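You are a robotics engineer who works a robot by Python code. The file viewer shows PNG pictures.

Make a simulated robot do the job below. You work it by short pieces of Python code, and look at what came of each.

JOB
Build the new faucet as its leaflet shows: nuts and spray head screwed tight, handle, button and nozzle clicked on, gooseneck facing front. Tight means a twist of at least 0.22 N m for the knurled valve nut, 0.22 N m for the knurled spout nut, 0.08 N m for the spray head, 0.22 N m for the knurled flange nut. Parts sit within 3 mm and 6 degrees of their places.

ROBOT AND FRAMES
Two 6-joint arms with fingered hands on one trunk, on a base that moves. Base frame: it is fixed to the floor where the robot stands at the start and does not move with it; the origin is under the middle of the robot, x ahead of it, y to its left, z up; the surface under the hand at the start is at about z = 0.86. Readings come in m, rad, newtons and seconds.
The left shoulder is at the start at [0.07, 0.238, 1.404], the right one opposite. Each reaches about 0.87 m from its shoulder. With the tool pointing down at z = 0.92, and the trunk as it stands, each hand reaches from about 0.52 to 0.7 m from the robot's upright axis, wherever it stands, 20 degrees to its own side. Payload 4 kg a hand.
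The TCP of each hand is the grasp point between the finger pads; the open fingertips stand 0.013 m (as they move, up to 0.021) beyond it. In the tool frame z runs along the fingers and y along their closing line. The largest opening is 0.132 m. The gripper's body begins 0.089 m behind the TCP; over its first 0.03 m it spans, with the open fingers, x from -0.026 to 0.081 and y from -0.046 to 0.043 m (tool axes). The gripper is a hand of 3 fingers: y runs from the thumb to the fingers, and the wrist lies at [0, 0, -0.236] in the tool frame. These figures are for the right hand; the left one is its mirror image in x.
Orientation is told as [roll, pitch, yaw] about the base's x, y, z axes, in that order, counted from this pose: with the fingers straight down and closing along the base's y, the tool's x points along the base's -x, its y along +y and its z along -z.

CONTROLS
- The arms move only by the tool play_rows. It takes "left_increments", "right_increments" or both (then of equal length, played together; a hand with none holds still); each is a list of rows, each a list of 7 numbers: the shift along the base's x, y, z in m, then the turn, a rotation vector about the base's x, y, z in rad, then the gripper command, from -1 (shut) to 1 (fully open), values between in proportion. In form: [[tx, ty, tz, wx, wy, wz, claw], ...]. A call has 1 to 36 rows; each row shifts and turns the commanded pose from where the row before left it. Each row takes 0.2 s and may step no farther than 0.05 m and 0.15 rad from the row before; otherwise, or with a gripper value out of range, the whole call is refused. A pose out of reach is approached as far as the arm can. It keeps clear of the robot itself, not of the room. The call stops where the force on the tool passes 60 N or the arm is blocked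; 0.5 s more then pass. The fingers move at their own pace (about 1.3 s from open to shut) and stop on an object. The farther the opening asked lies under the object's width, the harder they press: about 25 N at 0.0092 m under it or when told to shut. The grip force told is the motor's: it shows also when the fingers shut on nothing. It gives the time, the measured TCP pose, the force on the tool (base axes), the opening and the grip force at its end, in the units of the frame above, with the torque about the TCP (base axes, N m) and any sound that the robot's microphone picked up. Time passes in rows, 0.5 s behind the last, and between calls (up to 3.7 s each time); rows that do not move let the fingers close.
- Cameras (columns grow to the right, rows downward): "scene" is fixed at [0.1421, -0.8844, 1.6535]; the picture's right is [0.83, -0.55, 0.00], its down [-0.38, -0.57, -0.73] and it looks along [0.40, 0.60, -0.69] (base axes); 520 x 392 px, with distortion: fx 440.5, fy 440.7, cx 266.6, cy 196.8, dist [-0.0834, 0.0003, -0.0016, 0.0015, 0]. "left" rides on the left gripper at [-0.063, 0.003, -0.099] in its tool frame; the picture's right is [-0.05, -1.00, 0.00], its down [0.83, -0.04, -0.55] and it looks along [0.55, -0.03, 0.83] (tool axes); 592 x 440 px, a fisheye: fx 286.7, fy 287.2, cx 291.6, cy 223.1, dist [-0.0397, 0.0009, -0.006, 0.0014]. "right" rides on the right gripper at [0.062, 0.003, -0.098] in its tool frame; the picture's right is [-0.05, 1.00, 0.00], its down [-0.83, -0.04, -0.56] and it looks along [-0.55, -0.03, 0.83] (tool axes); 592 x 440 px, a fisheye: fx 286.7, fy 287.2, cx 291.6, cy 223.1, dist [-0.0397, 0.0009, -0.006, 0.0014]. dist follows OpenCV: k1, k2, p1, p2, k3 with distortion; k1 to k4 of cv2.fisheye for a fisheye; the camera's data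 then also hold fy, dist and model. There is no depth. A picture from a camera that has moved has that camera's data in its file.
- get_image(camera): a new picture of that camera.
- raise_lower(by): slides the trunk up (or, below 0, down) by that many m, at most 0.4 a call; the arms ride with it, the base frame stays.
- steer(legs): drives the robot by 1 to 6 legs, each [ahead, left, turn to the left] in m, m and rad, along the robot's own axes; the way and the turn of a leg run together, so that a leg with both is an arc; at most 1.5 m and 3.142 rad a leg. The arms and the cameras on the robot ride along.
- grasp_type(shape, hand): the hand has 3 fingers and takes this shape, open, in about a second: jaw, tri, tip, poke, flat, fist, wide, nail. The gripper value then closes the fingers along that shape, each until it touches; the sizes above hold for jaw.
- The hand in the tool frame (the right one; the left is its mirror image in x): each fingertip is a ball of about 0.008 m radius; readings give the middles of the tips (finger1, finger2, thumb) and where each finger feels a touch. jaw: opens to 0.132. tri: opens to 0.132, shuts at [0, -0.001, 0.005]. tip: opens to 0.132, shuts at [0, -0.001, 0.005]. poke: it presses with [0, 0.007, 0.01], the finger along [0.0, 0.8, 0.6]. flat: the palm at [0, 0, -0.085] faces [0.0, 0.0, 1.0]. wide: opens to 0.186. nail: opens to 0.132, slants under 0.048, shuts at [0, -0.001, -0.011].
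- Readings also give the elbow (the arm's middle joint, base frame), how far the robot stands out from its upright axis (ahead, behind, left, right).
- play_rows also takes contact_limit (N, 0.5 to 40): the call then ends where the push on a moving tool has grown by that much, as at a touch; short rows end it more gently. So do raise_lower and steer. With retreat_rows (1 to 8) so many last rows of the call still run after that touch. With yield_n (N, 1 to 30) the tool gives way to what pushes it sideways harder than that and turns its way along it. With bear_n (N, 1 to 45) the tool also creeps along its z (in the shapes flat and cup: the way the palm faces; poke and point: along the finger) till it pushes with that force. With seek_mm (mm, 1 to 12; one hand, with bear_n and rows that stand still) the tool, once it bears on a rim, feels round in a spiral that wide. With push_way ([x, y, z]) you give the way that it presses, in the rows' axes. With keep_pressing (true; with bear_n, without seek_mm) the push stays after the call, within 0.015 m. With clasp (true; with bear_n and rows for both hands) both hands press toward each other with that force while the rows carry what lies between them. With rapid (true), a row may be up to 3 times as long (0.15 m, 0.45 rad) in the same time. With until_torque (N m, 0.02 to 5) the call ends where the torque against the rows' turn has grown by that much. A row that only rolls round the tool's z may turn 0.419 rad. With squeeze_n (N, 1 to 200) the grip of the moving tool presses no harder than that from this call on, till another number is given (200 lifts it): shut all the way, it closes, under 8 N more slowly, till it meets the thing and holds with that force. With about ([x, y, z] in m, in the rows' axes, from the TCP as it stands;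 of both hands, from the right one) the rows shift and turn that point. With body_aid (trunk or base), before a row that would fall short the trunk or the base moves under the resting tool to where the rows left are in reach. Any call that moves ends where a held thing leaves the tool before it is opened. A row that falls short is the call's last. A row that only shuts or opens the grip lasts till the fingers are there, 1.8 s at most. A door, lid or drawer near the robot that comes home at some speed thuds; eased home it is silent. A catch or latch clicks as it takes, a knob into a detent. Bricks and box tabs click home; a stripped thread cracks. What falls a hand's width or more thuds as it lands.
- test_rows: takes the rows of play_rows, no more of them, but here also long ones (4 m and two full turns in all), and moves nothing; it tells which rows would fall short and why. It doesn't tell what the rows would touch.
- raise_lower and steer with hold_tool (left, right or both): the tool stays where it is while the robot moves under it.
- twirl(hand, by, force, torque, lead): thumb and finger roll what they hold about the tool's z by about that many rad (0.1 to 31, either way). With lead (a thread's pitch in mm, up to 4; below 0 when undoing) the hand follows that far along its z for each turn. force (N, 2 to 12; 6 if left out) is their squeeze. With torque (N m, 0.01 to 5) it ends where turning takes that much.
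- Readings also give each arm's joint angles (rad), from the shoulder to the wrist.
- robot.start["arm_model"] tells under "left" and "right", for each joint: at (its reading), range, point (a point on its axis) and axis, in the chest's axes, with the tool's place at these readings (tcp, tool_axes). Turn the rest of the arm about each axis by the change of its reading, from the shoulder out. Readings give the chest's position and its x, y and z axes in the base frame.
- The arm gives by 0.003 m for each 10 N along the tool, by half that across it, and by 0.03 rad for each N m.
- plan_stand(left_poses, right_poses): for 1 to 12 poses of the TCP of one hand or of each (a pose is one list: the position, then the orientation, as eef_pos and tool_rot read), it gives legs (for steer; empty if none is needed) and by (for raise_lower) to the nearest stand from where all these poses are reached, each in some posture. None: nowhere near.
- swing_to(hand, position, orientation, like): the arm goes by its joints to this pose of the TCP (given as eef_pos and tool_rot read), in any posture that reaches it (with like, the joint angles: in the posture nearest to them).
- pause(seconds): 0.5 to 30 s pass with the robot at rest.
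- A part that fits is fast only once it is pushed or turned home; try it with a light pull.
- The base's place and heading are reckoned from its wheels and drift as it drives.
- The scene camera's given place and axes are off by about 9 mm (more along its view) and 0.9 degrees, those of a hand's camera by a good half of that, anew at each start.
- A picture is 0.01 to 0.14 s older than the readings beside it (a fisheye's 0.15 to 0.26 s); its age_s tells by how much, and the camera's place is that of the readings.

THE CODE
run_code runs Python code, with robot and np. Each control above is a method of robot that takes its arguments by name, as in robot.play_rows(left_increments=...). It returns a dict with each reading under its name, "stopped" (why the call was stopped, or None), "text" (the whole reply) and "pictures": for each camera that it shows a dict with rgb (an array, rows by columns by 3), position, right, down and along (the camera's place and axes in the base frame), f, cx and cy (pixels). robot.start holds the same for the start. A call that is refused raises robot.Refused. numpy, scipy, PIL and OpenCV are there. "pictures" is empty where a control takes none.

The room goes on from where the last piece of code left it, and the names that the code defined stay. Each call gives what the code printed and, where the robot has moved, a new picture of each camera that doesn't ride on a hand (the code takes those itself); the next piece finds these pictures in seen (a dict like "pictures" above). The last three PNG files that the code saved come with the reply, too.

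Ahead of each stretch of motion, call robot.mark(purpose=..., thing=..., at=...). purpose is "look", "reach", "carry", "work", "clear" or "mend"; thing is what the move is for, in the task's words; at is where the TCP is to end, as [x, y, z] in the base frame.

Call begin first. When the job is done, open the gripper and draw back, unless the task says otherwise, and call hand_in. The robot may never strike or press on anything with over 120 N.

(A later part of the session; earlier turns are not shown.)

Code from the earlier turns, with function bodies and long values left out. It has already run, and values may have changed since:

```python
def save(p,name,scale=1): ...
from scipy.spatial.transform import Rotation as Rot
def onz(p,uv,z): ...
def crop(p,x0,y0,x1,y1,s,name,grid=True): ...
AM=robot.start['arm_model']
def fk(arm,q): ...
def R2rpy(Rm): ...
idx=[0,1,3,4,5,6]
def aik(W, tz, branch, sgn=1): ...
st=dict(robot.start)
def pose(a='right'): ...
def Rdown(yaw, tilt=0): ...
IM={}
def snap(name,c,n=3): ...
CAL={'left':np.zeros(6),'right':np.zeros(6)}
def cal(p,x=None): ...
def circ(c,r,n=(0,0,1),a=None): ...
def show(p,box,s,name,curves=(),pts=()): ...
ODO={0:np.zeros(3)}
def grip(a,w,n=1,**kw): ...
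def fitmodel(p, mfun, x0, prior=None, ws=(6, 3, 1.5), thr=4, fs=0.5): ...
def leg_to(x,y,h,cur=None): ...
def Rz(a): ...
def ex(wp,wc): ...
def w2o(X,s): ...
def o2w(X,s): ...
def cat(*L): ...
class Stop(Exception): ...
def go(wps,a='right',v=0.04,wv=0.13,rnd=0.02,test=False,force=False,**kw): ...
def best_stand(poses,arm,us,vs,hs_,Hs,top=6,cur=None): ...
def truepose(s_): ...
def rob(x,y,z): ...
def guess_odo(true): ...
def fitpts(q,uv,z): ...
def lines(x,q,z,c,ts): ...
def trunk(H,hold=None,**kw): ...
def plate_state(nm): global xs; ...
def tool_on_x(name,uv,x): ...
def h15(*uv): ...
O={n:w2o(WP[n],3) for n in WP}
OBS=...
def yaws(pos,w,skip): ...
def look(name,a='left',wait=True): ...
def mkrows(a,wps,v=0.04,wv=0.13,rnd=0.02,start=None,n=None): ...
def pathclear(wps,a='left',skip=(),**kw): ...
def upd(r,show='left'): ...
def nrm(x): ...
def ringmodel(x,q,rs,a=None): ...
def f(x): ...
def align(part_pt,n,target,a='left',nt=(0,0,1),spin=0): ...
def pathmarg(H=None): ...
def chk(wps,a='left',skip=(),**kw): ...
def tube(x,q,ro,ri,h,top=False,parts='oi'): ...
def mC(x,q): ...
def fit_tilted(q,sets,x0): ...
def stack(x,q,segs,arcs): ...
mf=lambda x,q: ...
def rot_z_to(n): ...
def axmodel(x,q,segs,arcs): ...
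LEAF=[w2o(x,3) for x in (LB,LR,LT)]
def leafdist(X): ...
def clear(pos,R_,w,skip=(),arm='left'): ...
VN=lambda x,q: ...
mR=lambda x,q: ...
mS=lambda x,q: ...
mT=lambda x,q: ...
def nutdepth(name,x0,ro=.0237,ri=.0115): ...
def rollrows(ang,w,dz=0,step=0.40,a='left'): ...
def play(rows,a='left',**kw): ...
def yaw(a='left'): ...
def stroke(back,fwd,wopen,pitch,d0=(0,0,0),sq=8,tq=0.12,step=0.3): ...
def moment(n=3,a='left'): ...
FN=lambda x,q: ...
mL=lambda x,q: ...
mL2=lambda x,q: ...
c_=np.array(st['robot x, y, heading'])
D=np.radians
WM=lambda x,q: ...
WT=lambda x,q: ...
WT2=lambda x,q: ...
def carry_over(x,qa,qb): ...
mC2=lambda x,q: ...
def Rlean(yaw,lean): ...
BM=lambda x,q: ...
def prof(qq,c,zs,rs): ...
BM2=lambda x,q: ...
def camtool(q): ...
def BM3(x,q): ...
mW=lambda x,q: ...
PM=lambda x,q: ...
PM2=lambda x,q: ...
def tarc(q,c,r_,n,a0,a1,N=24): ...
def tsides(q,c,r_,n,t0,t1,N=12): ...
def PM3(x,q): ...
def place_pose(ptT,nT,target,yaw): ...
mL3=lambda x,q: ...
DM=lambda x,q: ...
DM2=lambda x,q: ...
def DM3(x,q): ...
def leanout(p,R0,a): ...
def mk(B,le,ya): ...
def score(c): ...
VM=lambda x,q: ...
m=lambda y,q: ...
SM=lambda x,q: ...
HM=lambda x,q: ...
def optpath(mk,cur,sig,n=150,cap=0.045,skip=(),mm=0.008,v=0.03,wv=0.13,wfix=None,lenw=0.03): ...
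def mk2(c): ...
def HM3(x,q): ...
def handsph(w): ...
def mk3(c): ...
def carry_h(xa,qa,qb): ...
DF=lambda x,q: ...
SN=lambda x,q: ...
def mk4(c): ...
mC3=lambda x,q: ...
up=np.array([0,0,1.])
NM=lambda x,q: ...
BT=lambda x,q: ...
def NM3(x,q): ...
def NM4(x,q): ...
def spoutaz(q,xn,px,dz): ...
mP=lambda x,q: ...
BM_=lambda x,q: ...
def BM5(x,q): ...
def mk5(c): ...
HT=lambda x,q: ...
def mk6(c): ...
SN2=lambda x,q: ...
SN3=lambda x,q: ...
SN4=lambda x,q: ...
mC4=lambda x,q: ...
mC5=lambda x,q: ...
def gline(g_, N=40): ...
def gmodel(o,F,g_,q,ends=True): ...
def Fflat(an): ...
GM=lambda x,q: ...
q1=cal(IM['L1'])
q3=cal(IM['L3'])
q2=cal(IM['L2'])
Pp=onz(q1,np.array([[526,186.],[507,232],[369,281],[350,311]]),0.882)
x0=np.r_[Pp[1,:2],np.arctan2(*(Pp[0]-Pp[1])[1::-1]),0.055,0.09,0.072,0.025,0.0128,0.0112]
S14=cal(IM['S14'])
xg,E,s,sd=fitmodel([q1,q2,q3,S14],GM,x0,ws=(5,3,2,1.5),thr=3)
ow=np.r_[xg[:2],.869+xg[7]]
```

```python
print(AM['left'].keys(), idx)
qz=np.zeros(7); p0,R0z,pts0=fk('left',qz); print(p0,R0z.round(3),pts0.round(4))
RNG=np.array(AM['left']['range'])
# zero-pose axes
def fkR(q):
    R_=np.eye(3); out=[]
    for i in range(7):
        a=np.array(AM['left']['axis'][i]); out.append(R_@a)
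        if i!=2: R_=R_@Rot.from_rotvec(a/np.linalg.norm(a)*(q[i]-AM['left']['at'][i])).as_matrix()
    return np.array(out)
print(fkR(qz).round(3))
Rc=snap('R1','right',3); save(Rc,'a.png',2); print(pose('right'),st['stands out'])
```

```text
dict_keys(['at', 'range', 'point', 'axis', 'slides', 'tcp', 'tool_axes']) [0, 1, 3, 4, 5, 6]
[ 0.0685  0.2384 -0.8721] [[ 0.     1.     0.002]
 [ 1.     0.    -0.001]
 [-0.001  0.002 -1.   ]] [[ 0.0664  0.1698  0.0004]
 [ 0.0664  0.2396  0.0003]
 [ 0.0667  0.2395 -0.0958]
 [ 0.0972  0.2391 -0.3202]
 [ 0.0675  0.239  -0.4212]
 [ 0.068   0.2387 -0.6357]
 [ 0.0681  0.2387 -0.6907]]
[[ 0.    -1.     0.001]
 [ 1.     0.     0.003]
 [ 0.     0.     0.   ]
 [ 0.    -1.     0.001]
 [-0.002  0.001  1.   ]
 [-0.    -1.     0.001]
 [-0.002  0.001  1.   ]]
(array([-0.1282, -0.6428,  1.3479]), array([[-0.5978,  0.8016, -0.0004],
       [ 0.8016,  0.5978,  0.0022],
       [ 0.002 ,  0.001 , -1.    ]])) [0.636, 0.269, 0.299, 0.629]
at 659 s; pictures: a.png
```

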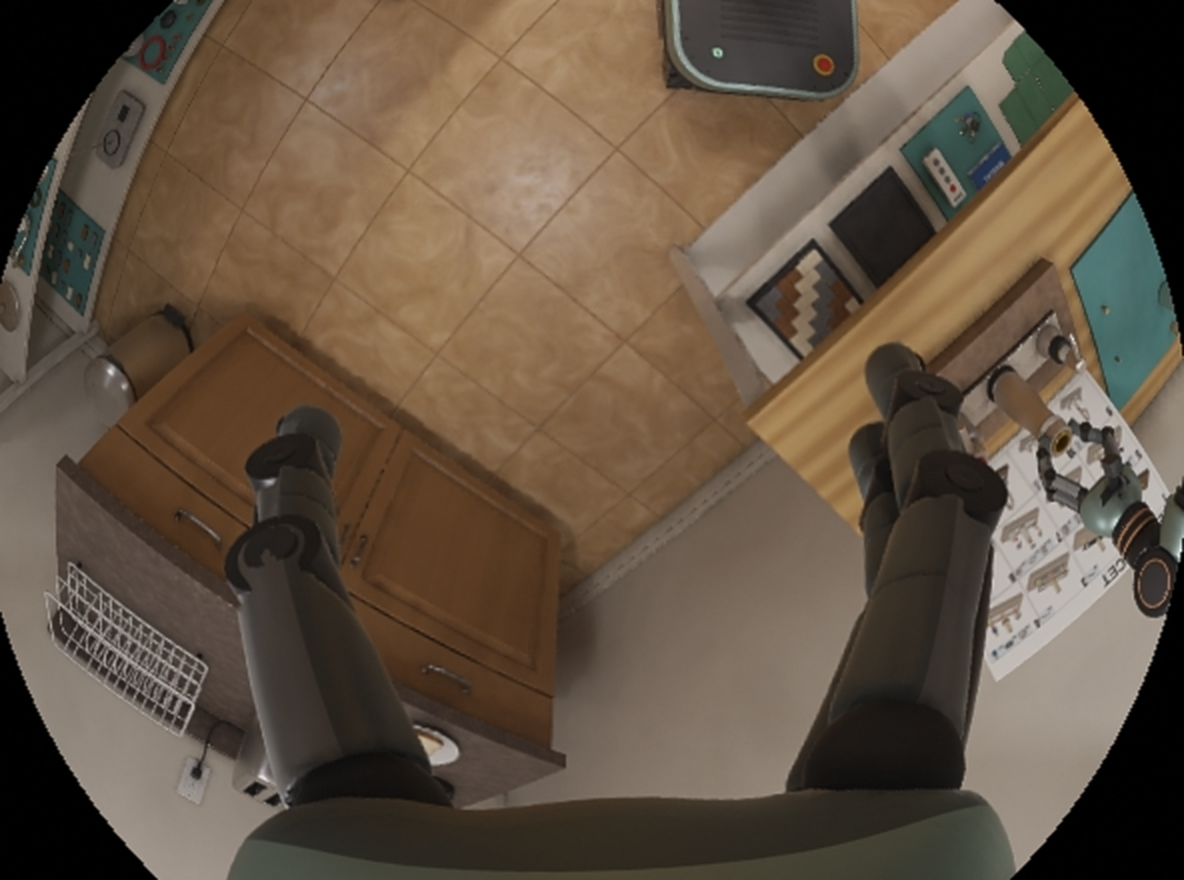

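```python
Ry_=lambda a: Rot.from_euler('y',a).as_matrix(); Rx_=lambda a: Rot.from_euler('x',a).as_matrix()
R0n=np.array([[0,1,0],[1,0,0],[0,0,-1.]])
def fik(stand,H,P,Rt,sg6=-1,branch=0):
    Rb=Rz(stand[2]); sh_=np.r_[stand[:2],H]+Rb@np.array([0.0752,0.238,0]); W=P-0.236*Rt[:,2]
    m,qq,el=aik(((W-sh_)@Rb)[None],(Rt[:,2]@Rb)[None],branch,1); q1,q2,q4,_=qq[0]
    M=(Rb@Ry_(-q1)@Rx_(q2)@Ry_(-q4)).T@Rt@R0n.T
    a,b,c=Rot.from_matrix(M).as_euler('ZYZ')   # b>0 -> q6=-b
    if sg6>0: a,b,c=a+np.pi,-b,c+np.pi
    wrap=lambda t:(t+np.pi)%(2*np.pi)-np.pi
    qv=np.array([q1,q2,0,q4,wrap(a),-b,wrap(c)])
    mm=min(m[0],(2.86-abs(qv[4]))*.25,(3.0-abs(qv[6]))*.25)
    return mm,qv,sh_,sh_+Rb@el[0],W
P_,R_=pose('left'); print(fik(c_,1.4845,P_,R_)[:2],st['left_joint angles'])
Cc=np.array([0.443,-0.492]); fr=np.array([np.cos(D(169.7)),np.sin(D(169.7)),0])
Ffin=np.c_[-up,fr,np.cross(-up,fr)]; gpar=xg[3:9].copy()
GC=np.r_[Cc,1.051]+gline(gpar)[0]@Ffin.T
Q=np.r_[Cc,1.051]+Ffin@np.array([-gpar[1]+gpar[3],2*gpar[2],0]); print('outlet',Q)
def Rside(azw,sl):
    # wrist lies at azimuth azw from the TCP; tool slants down by sl; camera on the lower side
    z=np.array([-np.cos(azw)*np.cos(sl),-np.sin(azw)*np.cos(sl),-np.sin(sl)]); x=up-z*(up@z); x/=np.linalg.norm(x); return np.c_[x,np.cross(z,x),z]
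def segd(X,a,b):
    t=np.clip((X-a)@(b-a)/((b-a)@(b-a)),0,1); return np.linalg.norm(X-a-t[:,None]*(b-a),axis=1)
def gclear(P,Rt,w,arm=None,G=None):
    G=GC if G is None else G
    H=handsph(w); X=H[:,:3]@Rt.T+P; d=(np.linalg.norm(X[:,None]-G[None],axis=2)-H[:,3:4]).min()-0.0125
    if arm is not None:
        sh_,el,W=arm; d=min(d,segd(G,el,W).min()-0.0125-0.045,segd(G,sh_,el).min()-0.0125-0.055,np.linalg.norm(G-el,axis=1).min()-0.0125-0.07)
    return d
def selfclear(stand,H,P,Rt,W):
    Hs=handsph(0.03); X=(Hs[:,:3]@Rt.T+P-np.r_[stand[:2],0])@Rz(stand[2])
    d=np.maximum(np.abs(X-[0,0,H-0.1])-[0.14,0.18,0.22],0); return (np.linalg.norm(d,axis=1)-Hs[:,3]).min()
def arcs(stand,H,sl,zt=1.075,verbose=False):
    ok=[]; azs=np.arange(20,325,5)
    for az in azs:
        Rt=Rside(D(az),sl); P=np.r_[Q[:2],zt]; m,qv,sh_,el,W=fik(stand,H,P,Rt)
        good=m>0.008
        if good: cl=min(gclear(P,Rt,0.045,(sh_,el,W)),clear(P,Rt,0.045)[0]); sc=selfclear(stand,H,P,Rt,W); good=cl>0.012 and sc>0.02 and abs(qv[5])>0.25
        if verbose: print(az,int(m*1000),qv.round(2),good)
        ok.append(good)
    best=(0,0,0);s0=None
    for i,k in enumerate(ok+[False]):
        if k and s0 is None: s0=i
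        if not k and s0 is not None:
            best=max(best,(int(azs[i-1]-azs[s0]),int(azs[s0]),int(azs[i-1]))); s0=None
    return best
import warnings; warnings.filterwarnings('ignore')
for hd in (-53,-70,-85,-100):
    for sl in (30,45):
        print(hd,sl,[(H,arcs(np.r_[c_[:2],D(hd)],H,D(sl))) for H in (1.35,1.42,1.485)])
```

```text
(np.float64(0.04574648826362826), array([ 0.578 , -0.1865,  0.    ,  1.2152, -0.157 , -1.817 , -0.8494])) [0.588, -0.18, 0.0, 1.21, -0.148, -1.82, -0.85]
outlet [ 0.3046 -0.4668  1.1168]
-53 30 [(1.35, (50, 30, 80)), (1.42, (55, 30, 85)), (1.485, (45, 45, 90))]
-53 45 [(1.35, (15, 55, 70)), (1.42, (40, 35, 75)), (1.485, (45, 35, 80))]
-70 30 [(1.35, (50, 25, 75)), (1.42, (80, 25, 105)), (1.485, (75, 35, 110))]
-70 45 [(1.35, (45, 25, 70)), (1.42, (80, 25, 105)), (1.485, (85, 25, 110))]
-85 30 [(1.35, (0, 0, 0)), (1.42, (0, 0, 0)), (1.485, (25, 80, 105))]
-85 45 [(1.35, (0, 0, 0)), (1.42, (0, 0, 0)), (1.485, (50, 80, 130))]
-100 30 [(1.35, (0, 190, 190)), (1.42, (10, 180, 190)), (1.485, (35, 155, 190))]
-100 45 [(1.35, (0, 0, 0)), (1.42, (10, 165, 175)), (1.485, (55, 130, 185))]
at 659 s; pictures: none, as the robot has not moved
```

```python
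import time
auv=np.array([np.cos(-0.1-ODO[3][2]),np.sin(-0.1-ODO[3][2])]); avv=np.array([-auv[1],auv[0]])   # counter axes in odometry
def fastarc(stand,H,sl,zt=1.075):
    azs=np.radians(np.arange(25,320,5)); Rb=Rz(stand[2]); sh_=np.r_[stand[:2],H]+Rb@np.array([0.0752,0.238,0])
    Z=np.c_[-np.cos(azs)*np.cos(sl),-np.sin(azs)*np.cos(sl),-np.sin(sl)+0*azs]; W=np.r_[Q[:2],zt]-0.236*Z
    m,qq,el=aik((W-sh_)@Rb,Z@Rb,0,1); ok=m>0.008
    best=0;cur=0
    for k in ok: cur=cur+1 if k else 0; best=max(best,cur)
    return best*5-5
res=[];t0=time.time()
for du in (0,-0.06,-0.12,-0.18,-0.25):
  for dv in (0.1,0.05,0,-0.08,-0.16,-0.24,-0.32,-0.4,-0.5):
    for hd in range(-110,1,10):
      for H in (1.38,1.485):
        for sl in (30,48):
            stand=np.r_[c_[:2]+du*auv+dv*avv,D(hd)]; res.append((fastarc(stand,H,D(sl)),du,dv,hd,H,sl))
res.sort(reverse=True); print(time.time()-t0)
out=[]
for a,du,dv,hd,H,sl in res[:140]:
    stand=np.r_[c_[:2]+du*auv+dv*avv,D(hd)]; out.append((arcs(stand,H,D(sl)),a,du,dv,hd,H,sl))
out.sort(reverse=True)
for o in out[:30]: print(o)
print(time.time()-t0)
```

```text
1.6521658897399902
((195, 65, 260), 230, -0.25, -0.24, -40, 1.485, 48)
((195, 60, 255), 230, -0.25, -0.16, -50, 1.485, 48)
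((190, 90, 280), 220, -0.25, -0.5, -20, 1.485, 48)
((190, 75, 265), 225, -0.25, -0.32, -30, 1.485, 48)
((190, 55, 245), 220, -0.25, -0.08, -60, 1.485, 48)
((190, 40, 230), 205, -0.18, 0.05, -70, 1.485, 48)
((185, 80, 265), 225, -0.25, -0.4, -30, 1.485, 48)
((185, 70, 255), 210, -0.18, -0.4, -30, 1.485, 48)
((185, 60, 245), 210, -0.18, -0.32, -40, 1.485, 48)
((185, 50, 235), 210, -0.25, 0.05, -80, 1.485, 48)
((185, 50, 235), 210, -0.25, 0, -70, 1.485, 48)
((185, 45, 230), 205, -0.18, 0, -60, 1.485, 48)
((185, 45, 230), 205, -0.25, 0, -60, 1.38, 48)
((185, 40, 225), 200, -0.18, 0.1, -80, 1.485, 48)
((185, 35, 220), 195, -0.12, 0.05, -70, 1.485, 48)
((185, 30, 215), 190, -0.12, 0, -70, 1.485, 48)
((180, 85, 265), 210, -0.18, -0.5, -20, 1.485, 48)
((180, 70, 250), 215, -0.25, -0.32, -40, 1.485, 48)
((180, 70, 250), 185, -0.18, -0.5, -20, 1.38, 48)
((180, 60, 240), 215, -0.25, -0.24, -50, 1.485, 48)
((180, 55, 235), 210, -0.18, -0.24, -50, 1.485, 48)
((180, 45, 225), 200, -0.18, -0.08, -60, 1.485, 48)
((180, 45, 225), 200, -0.18, -0.16, -60, 1.485, 48)
((180, 40, 220), 195, -0.18, 0, -70, 1.485, 48)
((180, 35, 215), 190, -0.12, 0.1, -70, 1.485, 48)
((180, 30, 210), 185, -0.12, 0.1, -80, 1.485, 48)
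((180, 30, 210), 185, -0.18, -0.08, -60, 1.38, 48)
((180, 25, 205), 180, -0.06, 0.1, -80, 1.485, 48)
((180, 25, 205), 180, -0.06, 0.05, -80, 1.485, 48)
((175, 75, 250), 190, -0.25, -0.4, -30, 1.38, 30)
28.75982165336609
at 659 s; pictures: none, as the robot has not moved
```

```python
og=w2o(ow,3); Fg=Fflat(xg[2]-ODO[3][2])
aG=-0.075; Pg=og+Fg[:,0]*aG+[0,0,0.005]; Rg=np.c_[Fg[:,0],-Fg[:,1],-up]; print(Pg,np.degrees(R2rpy(Rg)))
Rin=Ffin@Fg.T@Rg; Pin=np.r_[Cc,1.051]+Ffin@Fg.T@(Pg-og); print(Pin,Rin.round(2))
spr=np.array([0.707,-0.079])
for du,dv in ((-0.06,0.08),(-0.09,0.08),(-0.12,0.05),(-0.12,0.1),(-0.09,0.14)):
    ctr=c_[:2]+du*auv+dv*avv
    print('centre',du,dv,ctr)
    for ha in (-50,-40,-30,-20):
        print('  pick',ha,[int(1000*fik(np.r_[ctr,D(ha)],1.485,Pg+[0,0,dz],Rg)[0]) for dz in (0,0.04,0.08,0.14)],fik(np.r_[ctr,D(ha)],1.485,Pg,Rg)[1].round(2))
    for hb in (-65,-70,-75,-80):
        sB=np.r_[ctr,D(hb)]
        print('  B',hb,arcs(sB,1.485,D(48)),'ins',[int(1000*fik(sB,1.485,Pin+[0,0,dz],Rin)[0]) for dz in (0,0.07)],fik(sB,1.485,Pin,Rin)[1].round(2),'spray',[int(1000*fik(sB,1.485,np.r_[spr,0.915],Rside(D(az),D(48)))[0]) for az in (120,150,180,210)])
```

```text
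[0.432  0.4005 0.8861] [ 0.      0.     80.7897]
[ 0.4439 -0.4871  1.126 ] [[-0.    0.98 -0.18]
 [-0.   -0.18 -0.98]
 [-1.   -0.    0.  ]]
centre -0.06 0.08 [-0.0768 -0.0295]
  pick -50 [-8, -124, -172, -188] [-1.18  1.12  0.    1.15  2.17 -0.42  2.73]
  pick -40 [-14, -75, -71, -94] [-0.95  1.17  0.    1.22  1.69 -0.57  3.06]
  pick -30 [-32, -10, -21, -68] [-0.56  1.04  0.    1.24  1.26 -0.88  3.13]
  pick -20 [-8, -33, -11, -8] [-0.17  0.83  0.    1.2   0.91 -1.16  3.03]
  B -65 (85, 30, 115) ins [91, 134] [ 0.11  0.42  0.    1.3   2.15 -0.74 -0.21] spray [4, 72, 81, 49]
  B -70 (95, 30, 125) ins [102, 128] [-0.01  0.54  0.    1.36  2.38 -0.66 -0.31] spray [-29, 73, 85, 56]
  B -75 (115, 25, 140) ins [45, 2] [-0.15  0.67  0.    1.41  2.68 -0.6  -0.49] spray [-2, 72, 86, 61]
  B -80 (180, 25, 205) ins [-52, 37] [-0.3   0.8   0.    1.45  3.07 -0.58 -0.76] spray [-62, 68, 70, 64]
centre -0.09 0.08 [-0.1065 -0.0255]
  pick -50 [20, -86, -153, -166] [-1.07  1.11  0.    1.06  2.09 -0.52  2.76]
  pick -40 [-5, -20, -49, -84] [-0.8   1.12  0.    1.13  1.62 -0.68  3.02]
  pick -30 [-15, -26, -14, -51] [-0.4   0.98  0.    1.13  1.2  -0.97  3.06]
  pick -20 [8, -15, -32, 0] [-0.03  0.77  0.    1.07  0.85 -1.2   2.97]
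  B -65 (95, 35, 130) ins [71, 113] [ 0.18  0.45  0.    1.18  2.19 -0.8  -0.24] spray [-20, 50, 59, 28]
  B -70 (115, 30, 145) ins [82, 124] [ 0.06  0.57  0.    1.25  2.39 -0.73 -0.32] spray [-26, 52, 64, 34]
  B -75 (185, 30, 215) ins [47, 11] [-0.08  0.69  0.    1.3   2.67 -0.67 -0.47] spray [1, 51, 66, 39]
  B -80 (180, 25, 205) ins [-39, 9] [-0.24  0.81  0.    1.34  3.02 -0.65 -0.68] spray [-3, 47, 65, 42]
centre -0.12 0.05 [-0.1403 -0.0512]
  pick -50 [21, -4, -151, -163] [-0.82  1.04  0.    0.76  2.02 -0.72  2.6 ]
  pick -40 [31, 25, -42, -64] [-0.55  1.05  0.    0.86  1.6  -0.83  2.81]
  pick -30 [31, 4, -17, -28] [-0.17  0.93  0.    0.87  1.17 -1.04  2.86]
  pick -20 [23, 26, 3, -25] [ 0.19  0.74  0.    0.79  0.8  -1.19  2.79]
  B -65 (110, 35, 145) ins [61, 102] [ 0.19  0.52  0.    1.11  2.28 -0.87 -0.28] spray [-23, 25, 38, 9]
  B -70 (185, 35, 220) ins [71, 78] [ 0.05  0.64  0.    1.17  2.5  -0.81 -0.37] spray [-25, 25, 41, 15]
  B -75 (185, 30, 215) ins [21, -37] [-0.1   0.76  0.    1.22  2.78 -0.76 -0.51] spray [-28, 23, 42, 19]
  B -80 (175, 30, 205) ins [-61, 28] [-0.27  0.88  0.    1.26  3.11 -0.75 -0.71] spray [-34, -56, 41, 21]
centre -0.12 0.1 [-0.1336 -0.0017]
  pick -50 [31, -66, -122, -127] [-0.97  1.12  0.    1.04  1.95 -0.58  2.87]
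  pick -40 [-17, -30, -27, -75] [-0.65  1.08  0.    1.1   1.49 -0.79  3.07]
  pick -30 [-15, -27, -2, -31] [-0.25  0.92  0.    1.08  1.09 -1.06  3.06]
  pick -20 [12, -10, -31, -10] [ 0.1   0.7   0.    1.    0.75 -1.24  2.95]
  B -65 (100, 40, 140) ins [43, 82] [ 0.34  0.43  0.    0.97  2.17 -0.88 -0.28] spray [-17, 29, 36, 1]
  B -70 (180, 35, 215) ins [54, 95] [ 0.21  0.54  0.    1.06  2.34 -0.82 -0.32] spray [-14, 32, 41, 9]
  B -75 (190, 35, 225) ins [64, 61] [ 0.07  0.66  0.    1.13  2.56 -0.76 -0.41] spray [-16, 31, 44, 14]
  B -80 (180, 30, 210) ins [2, -61] [-0.09  0.78  0.    1.18  2.85 -0.73 -0.56] spray [-20, 29, 44, 18]
centre -0.09 0.14 [-0.0985  0.034 ]
  pick -50 [-35, -116, -118, -121] [-1.16  1.2   0.    1.3   1.86 -0.4  -3.14]
  pick -40 [12, -33, -43, -90] [-0.82  1.14  0.    1.33  1.4  -0.68 -2.95]
  pick -30 [-4, 26, 0, -47] [-0.41  0.94  0.    1.32  1.05 -1.02 -3.02]
  pick -20 [-28, -19, 2, 28] [-0.07  0.7   0.    1.25  0.74 -1.26  3.12]
  B -65 (85, 40, 125) ins [45, 85] [ 0.36  0.33  0.    0.99  2.07 -0.82 -0.26] spray [13, 52, 53, 14]
  B -70 (105, 35, 140) ins [58, 99] [ 0.25  0.45  0.    1.09  2.22 -0.75 -0.28] spray [12, 56, 59, 23]
  B -75 (180, 30, 210) ins [69, 111] [ 0.12  0.56  0.    1.16  2.42 -0.69 -0.36] spray [-23, 57, 64, 30]
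  B -80 (190, 30, 220) ins [40, 12] [-0.02  0.68  0.    1.22  2.7  -0.64 -0.49] spray [-8, 56, 66, 35]
at 659 s; pictures: none, as the robot has not moved
```

```python
q123=cal(IM['L123']); ctr=c_[:2]-0.12*auv+0.05*avv
show(q123,(0,150,592,440),2,'a.png',[circ(np.r_[ctr,0],0.33),circ(np.r_[ctr,0],0.6)])
show(cal(IM['R1']) if 'right' in CAL else IM['R1'],(0,0,592,300),2,'b.png',[circ(np.r_[ctr,0],0.33),circ(np.r_[ctr,0],0.6)])
rvG=Rot.from_matrix(Rin@Rg.T).as_rotvec(); print(rvG,np.linalg.norm(rvG))
if rvG[2]>0: rvG=rvG/np.linalg.norm(rvG)*(np.linalg.norm(rvG)-2*np.pi)
def geo(t): return Rot.from_rotvec(rvG*t).as_matrix()@Rg
for ha in (-42,-35,-28):
    sA=np.r_[ctr,D(ha)]; print(ha)
    for t,P in ((0,Pg),(0,Pg+[0,0,0.03]),(0.1,Pg+[0.0,-0.01,0.06]),(0.25,Pg+[0.01,-0.04,0.12]),(0.5,Pg+[0.04,-0.13,0.22]),(0.75,Pg+[0.06,-0.27,0.28]),(1,Pg+[0.06,-0.42,0.31])):
        m,qv,*_=fik(sA,1.485,P,geo(t)); print('  ',t,P.round(3),int(m*1000),qv.round(2))
```

```text
[0.3748 2.18   2.2119] 3.128144545851642
-42
   0 [0.432 0.4   0.886] 29 [-0.62  1.06  0.    0.85  1.69 -0.8   2.78]
   0 [0.432 0.4   0.916] 34 [-0.85  1.2   0.    1.    1.89 -0.71  2.83]
   0.1 [0.432 0.39  0.946] -99 [-1.55  1.57  0.    1.28 -2.4  -0.26  1.2 ]
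   0.25 [0.442 0.36  1.006] -138 [-1.7   1.57  0.    1.49 -1.44 -0.66 -0.09]
   0.5 [0.472 0.27  1.106] -143 [-1.72  1.57  0.    1.54 -1.63 -1.2  -0.59]
   0.75 [0.492 0.13  1.166] -48 [-1.34  1.57  0.    1.43 -2.12 -1.3  -0.8 ]
   1 [ 0.492 -0.02   1.196] 2 [-0.25  1.08  0.    1.19  2.85 -1.4  -0.42]
-35
   0 [0.432 0.4   0.886] 32 [-0.36  1.01  0.    0.88  1.38 -0.94  2.86]
   0 [0.432 0.4   0.916] 13 [-0.54  1.13  0.    1.03  1.51 -0.89  2.95]
   0.1 [0.432 0.39  0.946] -33 [-1.28  1.57  0.    1.31  2.76 -0.21  2.15]
   0.25 [0.442 0.36  1.006] -66 [-1.41  1.57  0.    1.53 -1.46 -0.39 -0.23]
   0.5 [0.472 0.27  1.106] -67 [-1.42  1.57  0.    1.58 -1.76 -0.9  -0.58]
   0.75 [0.492 0.13  1.166] -16 [-1.1   1.57  0.    1.44 -2.33 -1.14 -0.62]
   1 [ 0.492 -0.02   1.196] 65 [ 0.07  0.87  0.    1.14  2.48 -1.48 -0.21]
-28
   0 [0.432 0.4   0.886] 30 [-0.09  0.9   0.    0.86  1.09 -1.08  2.85]
   0 [0.432 0.4   0.916] 13 [-0.21  0.99  0.    1.01  1.18 -1.09  2.94]
   0.1 [0.432 0.39  0.946] 20 [-0.68  1.26  0.    1.31  1.54 -0.61  2.87]
   0.25 [0.442 0.36  1.006] -36 [-1.16  1.57  0.    1.54 -1.66 -0.14 -0.16]
   0.5 [0.472 0.27  1.106] -51 [-1.15  1.57  0.    1.59 -1.98 -0.64 -0.44]
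   0.75 [0.492 0.13  1.166] -60 [-0.54  1.24  0.    1.42 -3.1  -0.94 -0.09]
   1 [ 0.492 -0.02   1.196] 52 [ 0.31  0.67  0.    1.04  2.2  -1.58 -0.11]
at 659 s; pictures: a.png, b.png
```

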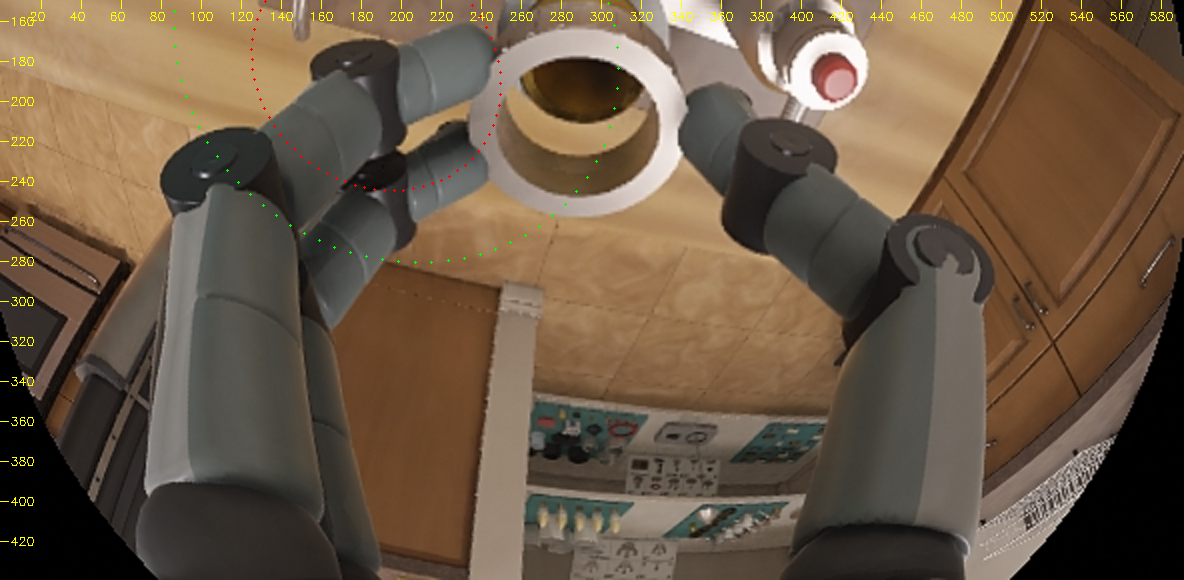

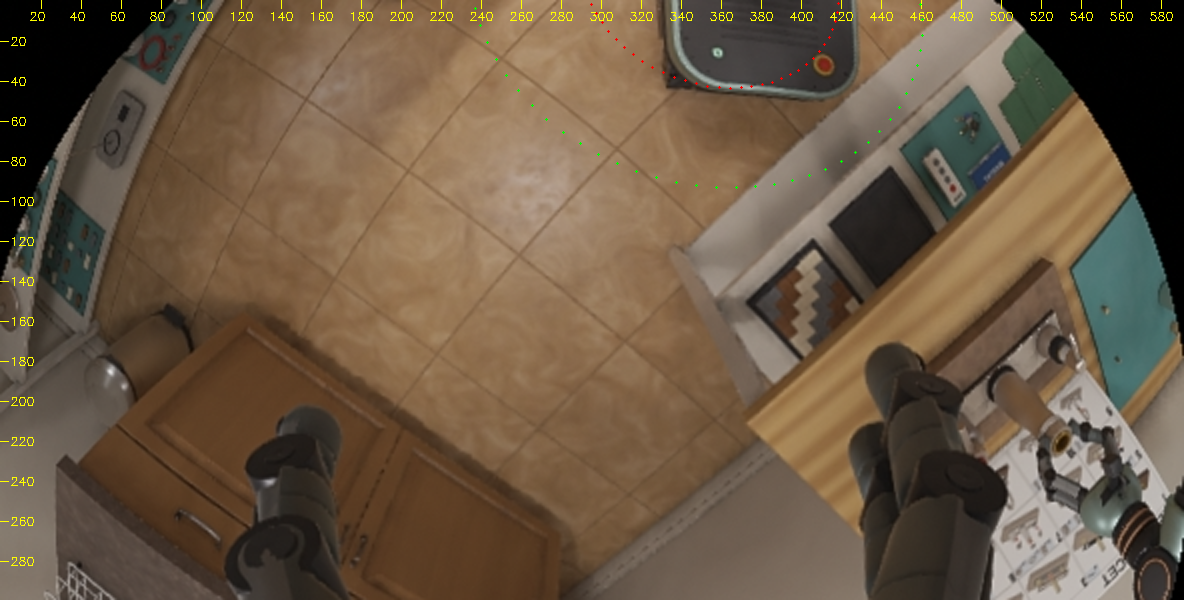

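```python
def ffk(stand,H,qv):
    Rb=Rz(stand[2]); sh_=np.r_[stand[:2],H]+Rb@np.array([0.0752,0.238,0])
    R2=Rb@Ry_(-qv[0])@Rx_(qv[1]); el=sh_+R2@np.array([0.031,0,-0.3205]); R4=R2@Ry_(-qv[3]); W=el+R4@np.array([-0.029,0,-0.3155])
    Rt=R4@Rz(qv[4])@Ry_(-qv[5])@Rz(qv[6])@R0n
    return W+0.236*Rt[:,2],Rt,sh_,el,W
sA=np.r_[ctr,D(-32)]; sB=np.r_[ctr,D(-70)]; H=1.485
qA0=fik(sA,H,Pg,Rg)[1]; qA=fik(sA,H,Pg+[0,0,0.025],Rg)[1]; print(qA,np.abs(ffk(sA,H,qA)[0]-Pg-[0,0,.025]).max())
Phov=Pin+[0,0.055,0.095]; qB=fik(sB,H,Phov,Rin)[1]; print(fik(sB,H,Phov,Rin)[:2])
Gloc=np.r_[gline(gpar)[0],np.c_[np.linspace(0,gpar[0],5),np.zeros((5,2))]]
GT=(og+Gloc@Fg.T-Pg)@Rg      # gooseneck in tool frame
from scipy.interpolate import CubicSpline
def jpath(qs,N=40):
    t=np.linspace(0,1,len(qs)); return CubicSpline(t,np.array(qs),bc_type='natural')(np.linspace(0,1,N))
def evalj(Qs,stand):
    out=[]
    for qv in Qs:
        P,Rt,sh_,el,W=ffk(stand,H,qv); G=P+GT@Rt.T
        lim=min((qv-RNG[:,0])[idx].min(),(RNG[:,1]-qv)[idx].min())
        out.append((*P,G[:,2].min()-0.0121-0.869,lim,min(segd(G,el,W).min(),segd(G,sh_,el).min())-0.06,np.hypot(G[:,0]-spr[0],G[:,1]-spr[1]).min()))
    return np.array(out)
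for mid in (None,):
    Qs=jpath([qA,(qA+qB)/2,qB],13); print(evalj(Qs,sA).round(3))
```

```text
[-0.3689  1.056   0.      1.0013  1.3382 -0.9869  2.9419] 1.1102230246251565e-16
(np.float64(-0.0676869971876023), array([-0.317 ,  1.0703,  0.    ,  1.5957,  3.1307, -0.5839, -0.5761]))
[[ 0.432  0.4    0.911  0.025  0.06   0.181  0.46 ]
 [ 0.45   0.35   0.918  0.026  0.353  0.181  0.39 ]
 [ 0.466  0.3    0.931  0.038  0.646  0.181  0.322]
 [ 0.482  0.253  0.949  0.059  0.796  0.181  0.273]
 [ 0.495  0.209  0.972  0.086  0.8    0.181  0.237]
 [ 0.507  0.169  1.     0.102  0.777  0.181  0.21 ]
 [ 0.518  0.134  1.03   0.109  0.628  0.181  0.194]
 [ 0.527  0.102  1.062  0.117  0.478  0.181  0.186]
 [ 0.534  0.076  1.095  0.127  0.329  0.181  0.182]
 [ 0.541  0.053  1.129  0.142  0.18   0.181  0.18 ]
 [ 0.546  0.035  1.161  0.161  0.03   0.181  0.179]
 [ 0.551  0.02   1.192  0.185 -0.119  0.181  0.176]
 [ 0.555  0.008  1.221  0.212 -0.268  0.181  0.171]]
at 659 s; pictures: none, as the robot has not moved
```

```python
for du,dv in ((-0.12,0.05),(-0.11,0.03),(-0.10,0.01),(-0.12,0.0)):
  ctr=c_[:2]+du*auv+dv*avv
  print(du,dv,[(hb,arcs(np.r_[ctr,D(hb)],1.485,D(48))) for hb in (-66,-70,-74)])
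  for ha in (-36,-40,-44):
    sA=np.r_[ctr,D(ha)]
    print('  ',ha,'pick',[int(1000*fik(sA,1.485,Pg+[0,0,dz],Rg)[0]) for dz in (-0.003,0.025,0.04)],fik(sA,1.485,Pg+[0,0,.025],Rg)[1].round(2),'ins',[int(1000*fik(sA,H_,Pin+[0,0,dz],Rin)[0]) for H_,dz in ((1.485,0),(1.485,0.075),(1.45,0))],fik(sA,1.485,Pin+[0,0,.075],Rin)[1].round(2))
```

```text
-0.12 0.05 [(-66, (115, 35, 150)), (-70, (185, 35, 220)), (-74, (185, 30, 215))]
   -36 pick [30, 18, 10] [-0.55  1.12  0.    1.    1.53 -0.88  2.92] ins [-24, 12, -6] [ 0.76 -0.06  0.    0.66  1.61 -1.08 -0.16]
   -40 pick [29, 32, 25] [-0.73  1.17  0.    0.99  1.74 -0.77  2.87] ins [-10, 27, 8] [ 0.67  0.02  0.    0.83  1.62 -1.06 -0.08]
   -44 pick [26, 39, 22] [-0.88  1.18  0.    0.97  1.95 -0.69  2.78] ins [2, 42, 21] [ 0.59  0.1   0.    0.96  1.66 -1.04 -0.02]
-0.11 0.03 [(-66, (110, 35, 145)), (-70, (185, 30, 215)), (-74, (180, 30, 210))]
   -36 pick [24, 39, 32] [-0.57  1.12  0.    0.95  1.6  -0.86  2.84] ins [-8, 29, 9] [ 0.66 -0.04  0.    0.85  1.57 -1.1  -0.07]
   -40 pick [22, 38, 28] [-0.74  1.16  0.    0.93  1.8  -0.77  2.78] ins [4, 44, 24] [ 0.58  0.04  0.    0.98  1.61 -1.07 -0.01]
   -44 pick [18, 34, 28] [-0.87  1.16  0.    0.9   2.   -0.71  2.68] ins [17, 58, 37] [ 0.51  0.12  0.    1.09  1.66 -1.04  0.03]
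-0.1 0.01 [(-66, (110, 30, 140)), (-70, (130, 30, 160)), (-74, (180, 30, 210))]
   -36 pick [16, 33, 37] [-0.58  1.12  0.    0.88  1.66 -0.86  2.75] ins [6, 46, 25] [ 0.57 -0.02  0.    0.99  1.56 -1.11 -0.01]
   -40 pick [14, 30, 33] [-0.73  1.14  0.    0.86  1.86 -0.79  2.68] ins [19, 60, 39] [ 0.5   0.06  0.    1.1   1.61 -1.08  0.04]
   -44 pick [10, 26, 34] [-0.84  1.13  0.    0.82  2.04 -0.74  2.58] ins [32, 74, 53] [ 0.43  0.15  0.    1.19  1.67 -1.04  0.07]
-0.12 0.0 [(-66, (120, 35, 155)), (-70, (185, 30, 215)), (-74, (180, 30, 210))]
   -36 pick [0, 16, 24] [-0.37  1.07  0.    0.7   1.55 -0.96  2.65] ins [-4, 34, 14] [ 0.63  0.02  0.    0.9   1.61 -1.13 -0.05]
   -40 pick [-1, 13, 21] [-0.51  1.09  0.    0.67  1.73 -0.9   2.59] ins [9, 49, 28] [ 0.55  0.1   0.    1.02  1.66 -1.1   0.  ]
   -44 pick [-5, 9, 17] [-0.62  1.08  0.    0.62  1.91 -0.87  2.51] ins [22, 62, 41] [ 0.48  0.19  0.    1.12  1.72 -1.07  0.04]
at 659 s; pictures: none, as the robot has not moved
```

```python
ctr=c_[:2]-0.105*auv+0.025*avv; sA=np.r_[ctr,D(-41)]
OBS['pC']=[np.array([0.4430,-0.492,0.023,1.052]),np.array([0.443,-0.492,0.026,0.98])]
robot.mark(purpose='clear',thing='knurled spout nut',at=[0.443,-0.49,1.09])
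r=grip('left',0.052)
q=look('L128',wait=False); crop(q,200,100,380,290,4,'b.png')
P_,R_=pose('left')
r=go([(P_+[0.002,0,0.05],R_,0.052)],'left',v=0.025)
leg=leg_to(*sA); print(leg)
P_,R_=pose('left'); cur=np.array(st['robot x, y, heading'])
for t in (0.25,0.5,0.75,1):
    s_=cur+(sA-cur)*t; Pn=np.r_[s_[:2],0]+Rz(s_[2]-cur[2])@(P_-np.r_[cur[:2],0]); print(Pn.round(3),clear(Pn,Rz(s_[2]-cur[2])@R_,0.052))
```

```text
l t659.9  pos [ 0.4433 -0.4919  1.0445] rpy [-0.011 -0.015  2.855] F [0.2, 0.0, -1.1] M [0.01, 0.0, 0.0] w 0.052 g 0.0 chest 1.484
   left_mean force : [-0.85, 0.36, 0.07]
l t661.1  pos [ 0.4457 -0.4911  1.0963] rpy [-0.011 -0.015  2.855] F [-0.3, -0.1, 0.6] M [0.0, 0.03, 0.02] w 0.052 g 0.1 chest 1.484
[-0.09717590346574542, -0.04744203743912991, 0.21241500668232494]
[ 0.44  -0.456  1.096] (0.031, 'pC')
[ 0.432 -0.419  1.096] (0.033, 'pC')
[ 0.424 -0.382  1.096] (0.057, 'pC')
[ 0.413 -0.344  1.096] (0.092, 'pC')
at 661 s; pictures: scene, b.png
```

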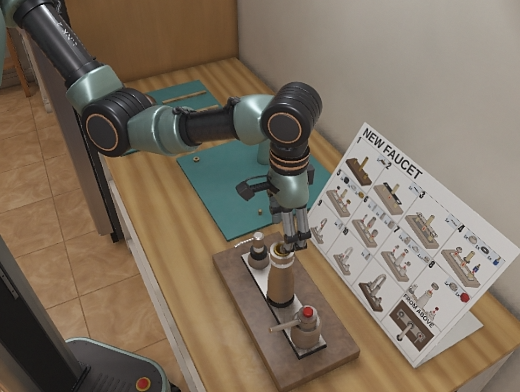

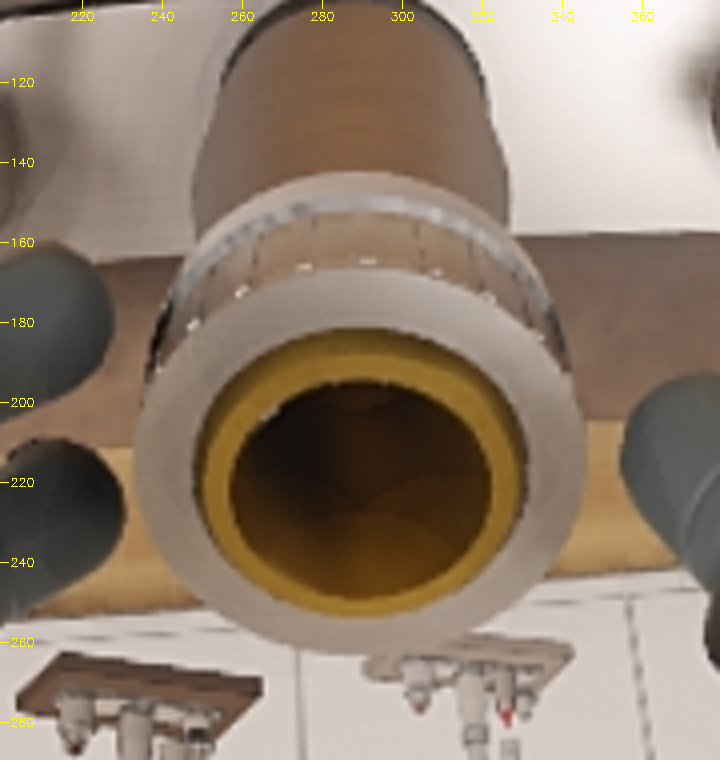

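```python
q3=look('L129',wait=False)
robot.mark(purpose='reach',thing='gooseneck',at=[float(t) for t in Pg])
r=upd(robot.steer(legs=[leg])); STAND=4; ODO[4]=ODO[3].copy()
print(st['robot x, y, heading'],sA)
q=look('L130'); 
pts=np.array([[0.443,-0.492,1.051],[0.461,-0.3915,0.986],[0.4258,-0.5925,0.992],O['b2'],O['b3'],O['b1'],O['b4'],[0.5671,-0.2488,0.882],[0.6869,-0.2628,0.881],[0.707,-0.079,0.9645]])
show(q,(0,0,592,440),2,'a.png',[np.concatenate([circ(p,0.003) for p in pts])]); show(q3,(0,0,592,440),2,'b.png',[np.concatenate([circ(p,0.003) for p in pts])])
```

```text
l t663.0  pos [ 0.4099 -0.3406  1.0961] rpy [-0.01  -0.014  3.073] F [0.1, 0.2, 0.1] M [-0.01, -0.03, 0.01] w 0.052 g 0.1 chest 1.485
[-0.1307, -0.078, -0.707] [-0.1287 -0.078  -0.7156]
at 663 s; pictures: scene, a.png, b.png
```

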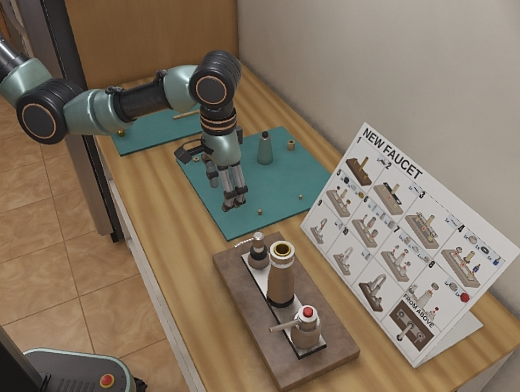

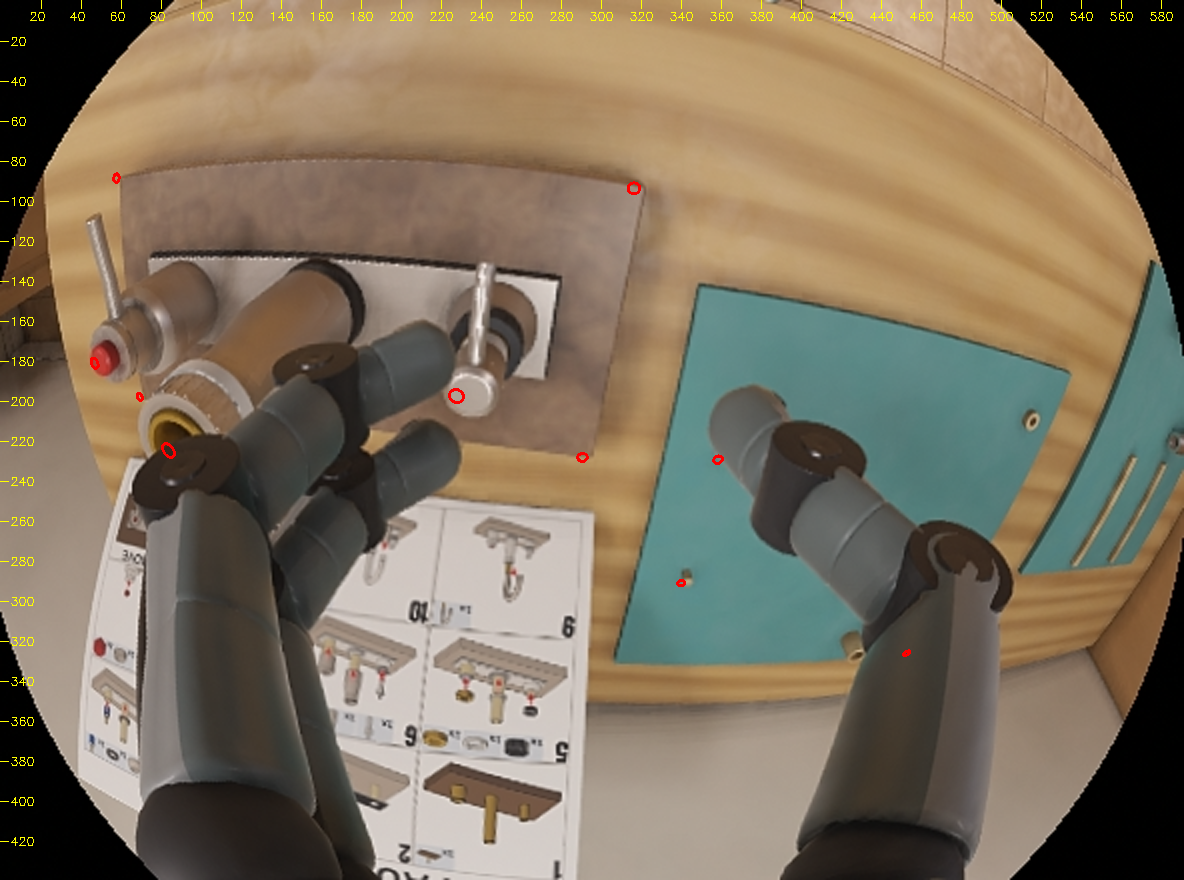

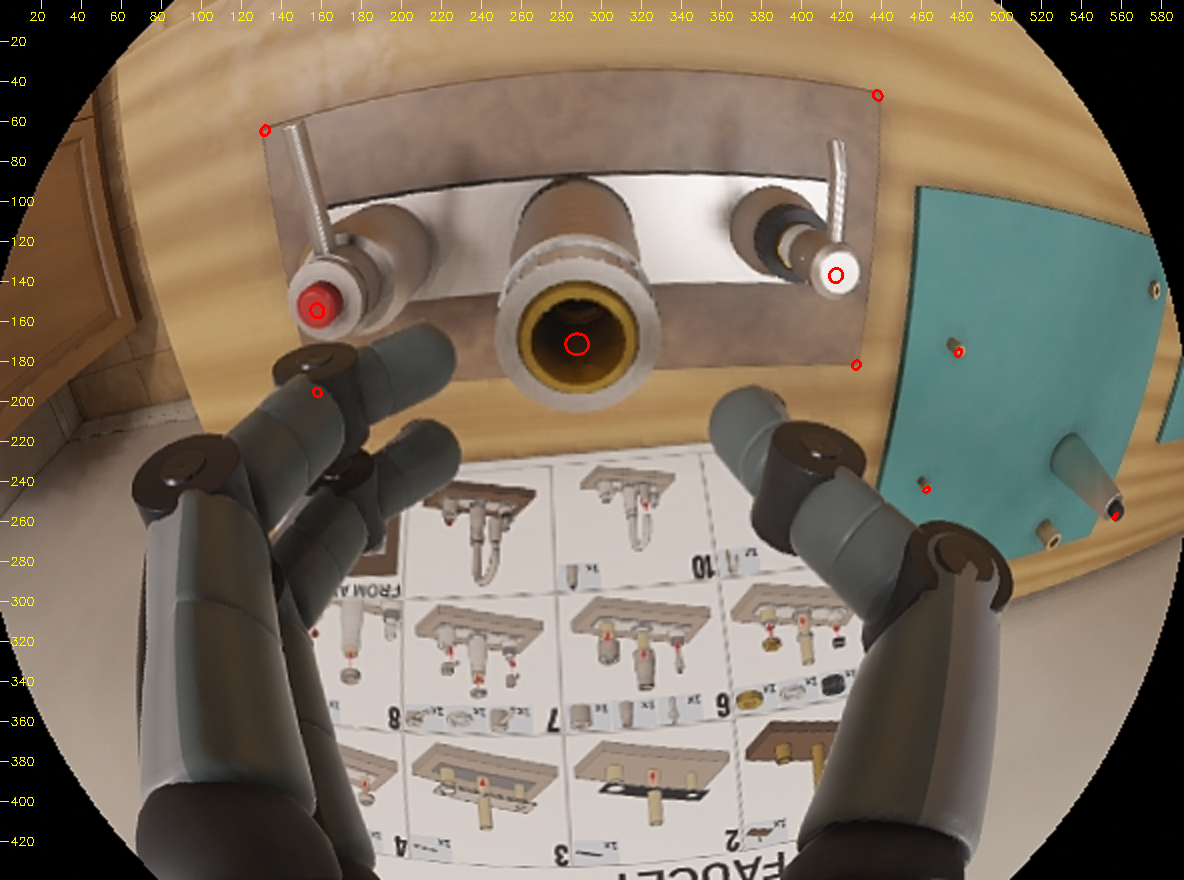

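```python
pa=[((417.5,135.5),.986),((158.5,154),.992),((438.5,45.5),.893),((430,182),.893),((130.5,63.5),.893),((458.5,92.5),.869),((576.5,144.5),.876)]
pb=[(236,195.5),(51,180),(322,93),(295,226.5),(59.5,87.5),(349,141.5),(515,209.5)]
A=np.array([onz(q3,np.array(u_,float),z) for u_,z in pa]); B=np.array([onz(q,np.array(u_,float),z) for u_,(_,z) in zip(pb,pa)])
def fit2d(A,B):
    ca,cb=A[:,:2].mean(0),B[:,:2].mean(0); a,b=A[:,:2]-ca,B[:,:2]-cb; th=np.arctan2((a[:,0]*b[:,1]-a[:,1]*b[:,0]).sum(),(a*b).sum())
    R2=Rz(th)[:2,:2]; t=cb-R2@ca; print('th',th,'res',((A[:,:2]@R2.T+t-B[:,:2])*1000).round(1).tolist()); return th,t
th,t2=fit2d(A,B)
def remap(th,t2):
    global Cc,LEAF,og,Fg,Pg,Rg,Pin,Rin,Ffin,GC,Q,spr,fr,auv,avv
    R2=Rz(th)[:2,:2]; f=lambda X: np.concatenate([np.array(X,float)[...,:2]@R2.T+t2,np.array(X,float)[...,2:]],-1)
    for k in OBS: OBS[k]=[f(c) for c in OBS[k]]
    for k in O: O[k]=f(O[k])
    Cc=f(Cc); LEAF=f(np.array(LEAF)); og=f(og); Pg=f(Pg); Pin=f(Pin); GC=f(GC); Q=f(Q); spr=f(spr)
    Fg=Rz(th)@Fg; Rg=Rz(th)@Rg; Rin=Rz(th)@Rin; Ffin=Rz(th)@Ffin; fr=Rz(th)@fr; auv=R2@auv; avv=R2@avv
    od=ODO[STAND]; c0=np.array([0.5,-0.3,0]); w0=o2w(c0,STAND); a_=od[2]-th
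    # world = Rz(a_)(X4-c0)+c0+od4 ; X4=f(X3)
    ODO[STAND]=np.r_[(w0-c0-Rz(a_)@(f(c0)-c0))[:2],a_]
remap(th,t2); print(Cc,Pg,ODO[4])
sA=np.array(st['robot x, y, heading']); H=st['chest position'][2]
print([int(1000*fik(sA,H,Pg+[0,0,dz],Rg)[0]) for dz in (-0.003,0.025,0.04)],[int(1000*fik(sA,H,Pin+[0,0,dz],Rin)[0]) for dz in (0,0.075)])
P_,R_=pose('left'); q0=fik(sA,H,P_,R_)[1]; qh=fik(sA,H,Pg+[0,0,0.04],Rg)[1]; print(q0,qh)
for qv in jpath([q0,(q0+qh)/2,qh],11):
    P,Rt,*_=ffk(sA,H,qv); print(P.round(3),Rt[:,2].round(2),clear(P,Rt,0.05))
```

```text
th 0.0031844215746007 res [[0.1, -1.0], [0.4, -1.7], [-1.5, 0.7], [2.8, 4.1], [-1.4, -0.0], [-0.3, -0.0], [-0.1, -2.0]]
[ 0.4433 -0.4859] [0.4294 0.4065 0.8861] [0.0055 0.0119 0.0307]
[18, 34, 29] [14, 54]
[ 0.6182 -0.1992  0.      1.3078 -0.1704 -1.9492 -0.8755] [-0.8949  1.232   0.      0.9658  2.0037 -0.7076  2.7203]
[ 0.412 -0.341  1.095] [-0.02  0.01 -1.  ] (0.09, 'pC')
[ 0.406 -0.285  1.004] [-0.13 -0.01 -0.99] (0.048, 'pL')
[ 0.391 -0.216  0.928] [-0.22 -0.05 -0.97] (0.104, 'pL')
[ 0.371 -0.137  0.87 ] [-0.3  -0.09 -0.95] (0.149, 'peg1')
[ 0.352 -0.052  0.832] [-0.34 -0.13 -0.93] (0.126, 'button')
[0.338 0.036 0.812] [-0.35 -0.17 -0.92] (0.112, 'button')
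[0.333 0.123 0.81 ] [-0.33 -0.19 -0.93] (0.112, 'button')
[0.339 0.207 0.824] [-0.27 -0.18 -0.95] (0.19, 'button')
[0.357 0.285 0.85 ] [-0.2  -0.14 -0.97] (0.231, 'button')
[0.388 0.353 0.885] [-0.1  -0.08 -0.99] (0.286, 'button')
[0.429 0.406 0.926] [-0.  0. -1.] (0.351, 'button')
at 663 s; pictures: none, as the robot has not moved
```

```python
def fchk(a='left',stand=None,H_=None,pr=True):
    stand=np.array(st['robot x, y, heading']) if stand is None else stand; H_=H_ or st['chest position'][2]
    o=[fik(stand,H_,p,R__) for p,R__,w in mkrows.path]; Qs=np.array([x[1] for x in o]); ms=np.array([x[0] for x in o])
    if pr: print('marg',(ms*1000).astype(int).tolist()); print('max dq',np.abs(np.diff(Qs,axis=0)).max(0).round(2),'end',Qs[-1].round(2))
    return ms,Qs
yg=np.degrees(R2rpy(Rg)[2])
def mk7(c):
    W=[]
    for b in c: W.append((b[:3],leanout(b[:3],Rdown(D(b[3])),D(np.clip(b[4],0,10))),0.048))
    return W+[(Pg+[0,0,0.04],Rg,0.048)]
sh=fik(sA,H,Pg,Rg)[2][:2]
wps=mk7(np.array([[0.49,-0.13,1.03,262,4],[0.51,0.13,0.985,348,2],[0.455,0.36,0.95,425,0]]))
rows,_=mkrows('left',wps,v=0.04,wv=0.147,rnd=0.03); print(len(rows)); ms,Qs=fchk(); print([int(1000*clear(p,R__,0.05)[0]) for p,R__,w in mkrows.path]); print(Qs[::4].round(2)); go(wps,'left',v=0.04,wv=0.147,rnd=0.03,test=True)
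```

```text
33
marg [11, 10, 11, 12, 14, 18, 23, 29, 36, 44, 53, 60, 69, 80, 93, 100, 83, 69, 56, 45, 36, 25, 15, 6, 0, -4, -6, -6, -10, -18, 8, 22, 29]
max dq [0.24 0.17 0.   0.09 0.26 0.21 0.17] end [-0.89  1.23  0.    0.97  2.   -0.71  2.72]
[95, 93, 96, 101, 110, 124, 142, 163, 167, 167, 171, 164, 159, 143, 130, 121, 116, 113, 114, 110, 111, 118, 129, 145, 163, 184, 207, 232, 258, 285, 311, 338, 351]
[[ 0.6  -0.18  0.    1.34 -0.15 -1.95 -0.81]
 [ 0.44  0.02  0.    1.52  0.03 -1.94 -0.27]
 [ 0.31  0.26  0.    1.6   0.25 -1.85  0.31]
 [ 0.14  0.53  0.    1.65  0.5  -1.72  0.92]
 [-0.08  0.84  0.    1.64  0.8  -1.5   1.51]
 [-0.34  1.12  0.    1.53  1.1  -1.19  2.01]
 [-0.94  1.56  0.    1.45  1.69 -0.63  2.43]
 [-1.19  1.57  0.    1.25  2.23 -0.48  2.47]
 [-0.89  1.23  0.    0.97  2.   -0.71  2.72]]
33 left hand would fall short: row 26, 28 (row 26: the arm can't take that pose from this posture; short by 0.009 m and 0.052 rad; another posture of the arm reaches the last pose; with body_aid the robot looks for a place from which the rows are in reach)
left fingertips at the last pose, as now bent (base frame): [[0.399, 0.423, 0.921], [0.394, 0.399, 0.921], [0.464, 0.4, 0.922]]
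at 663 s; pictures: scene
```

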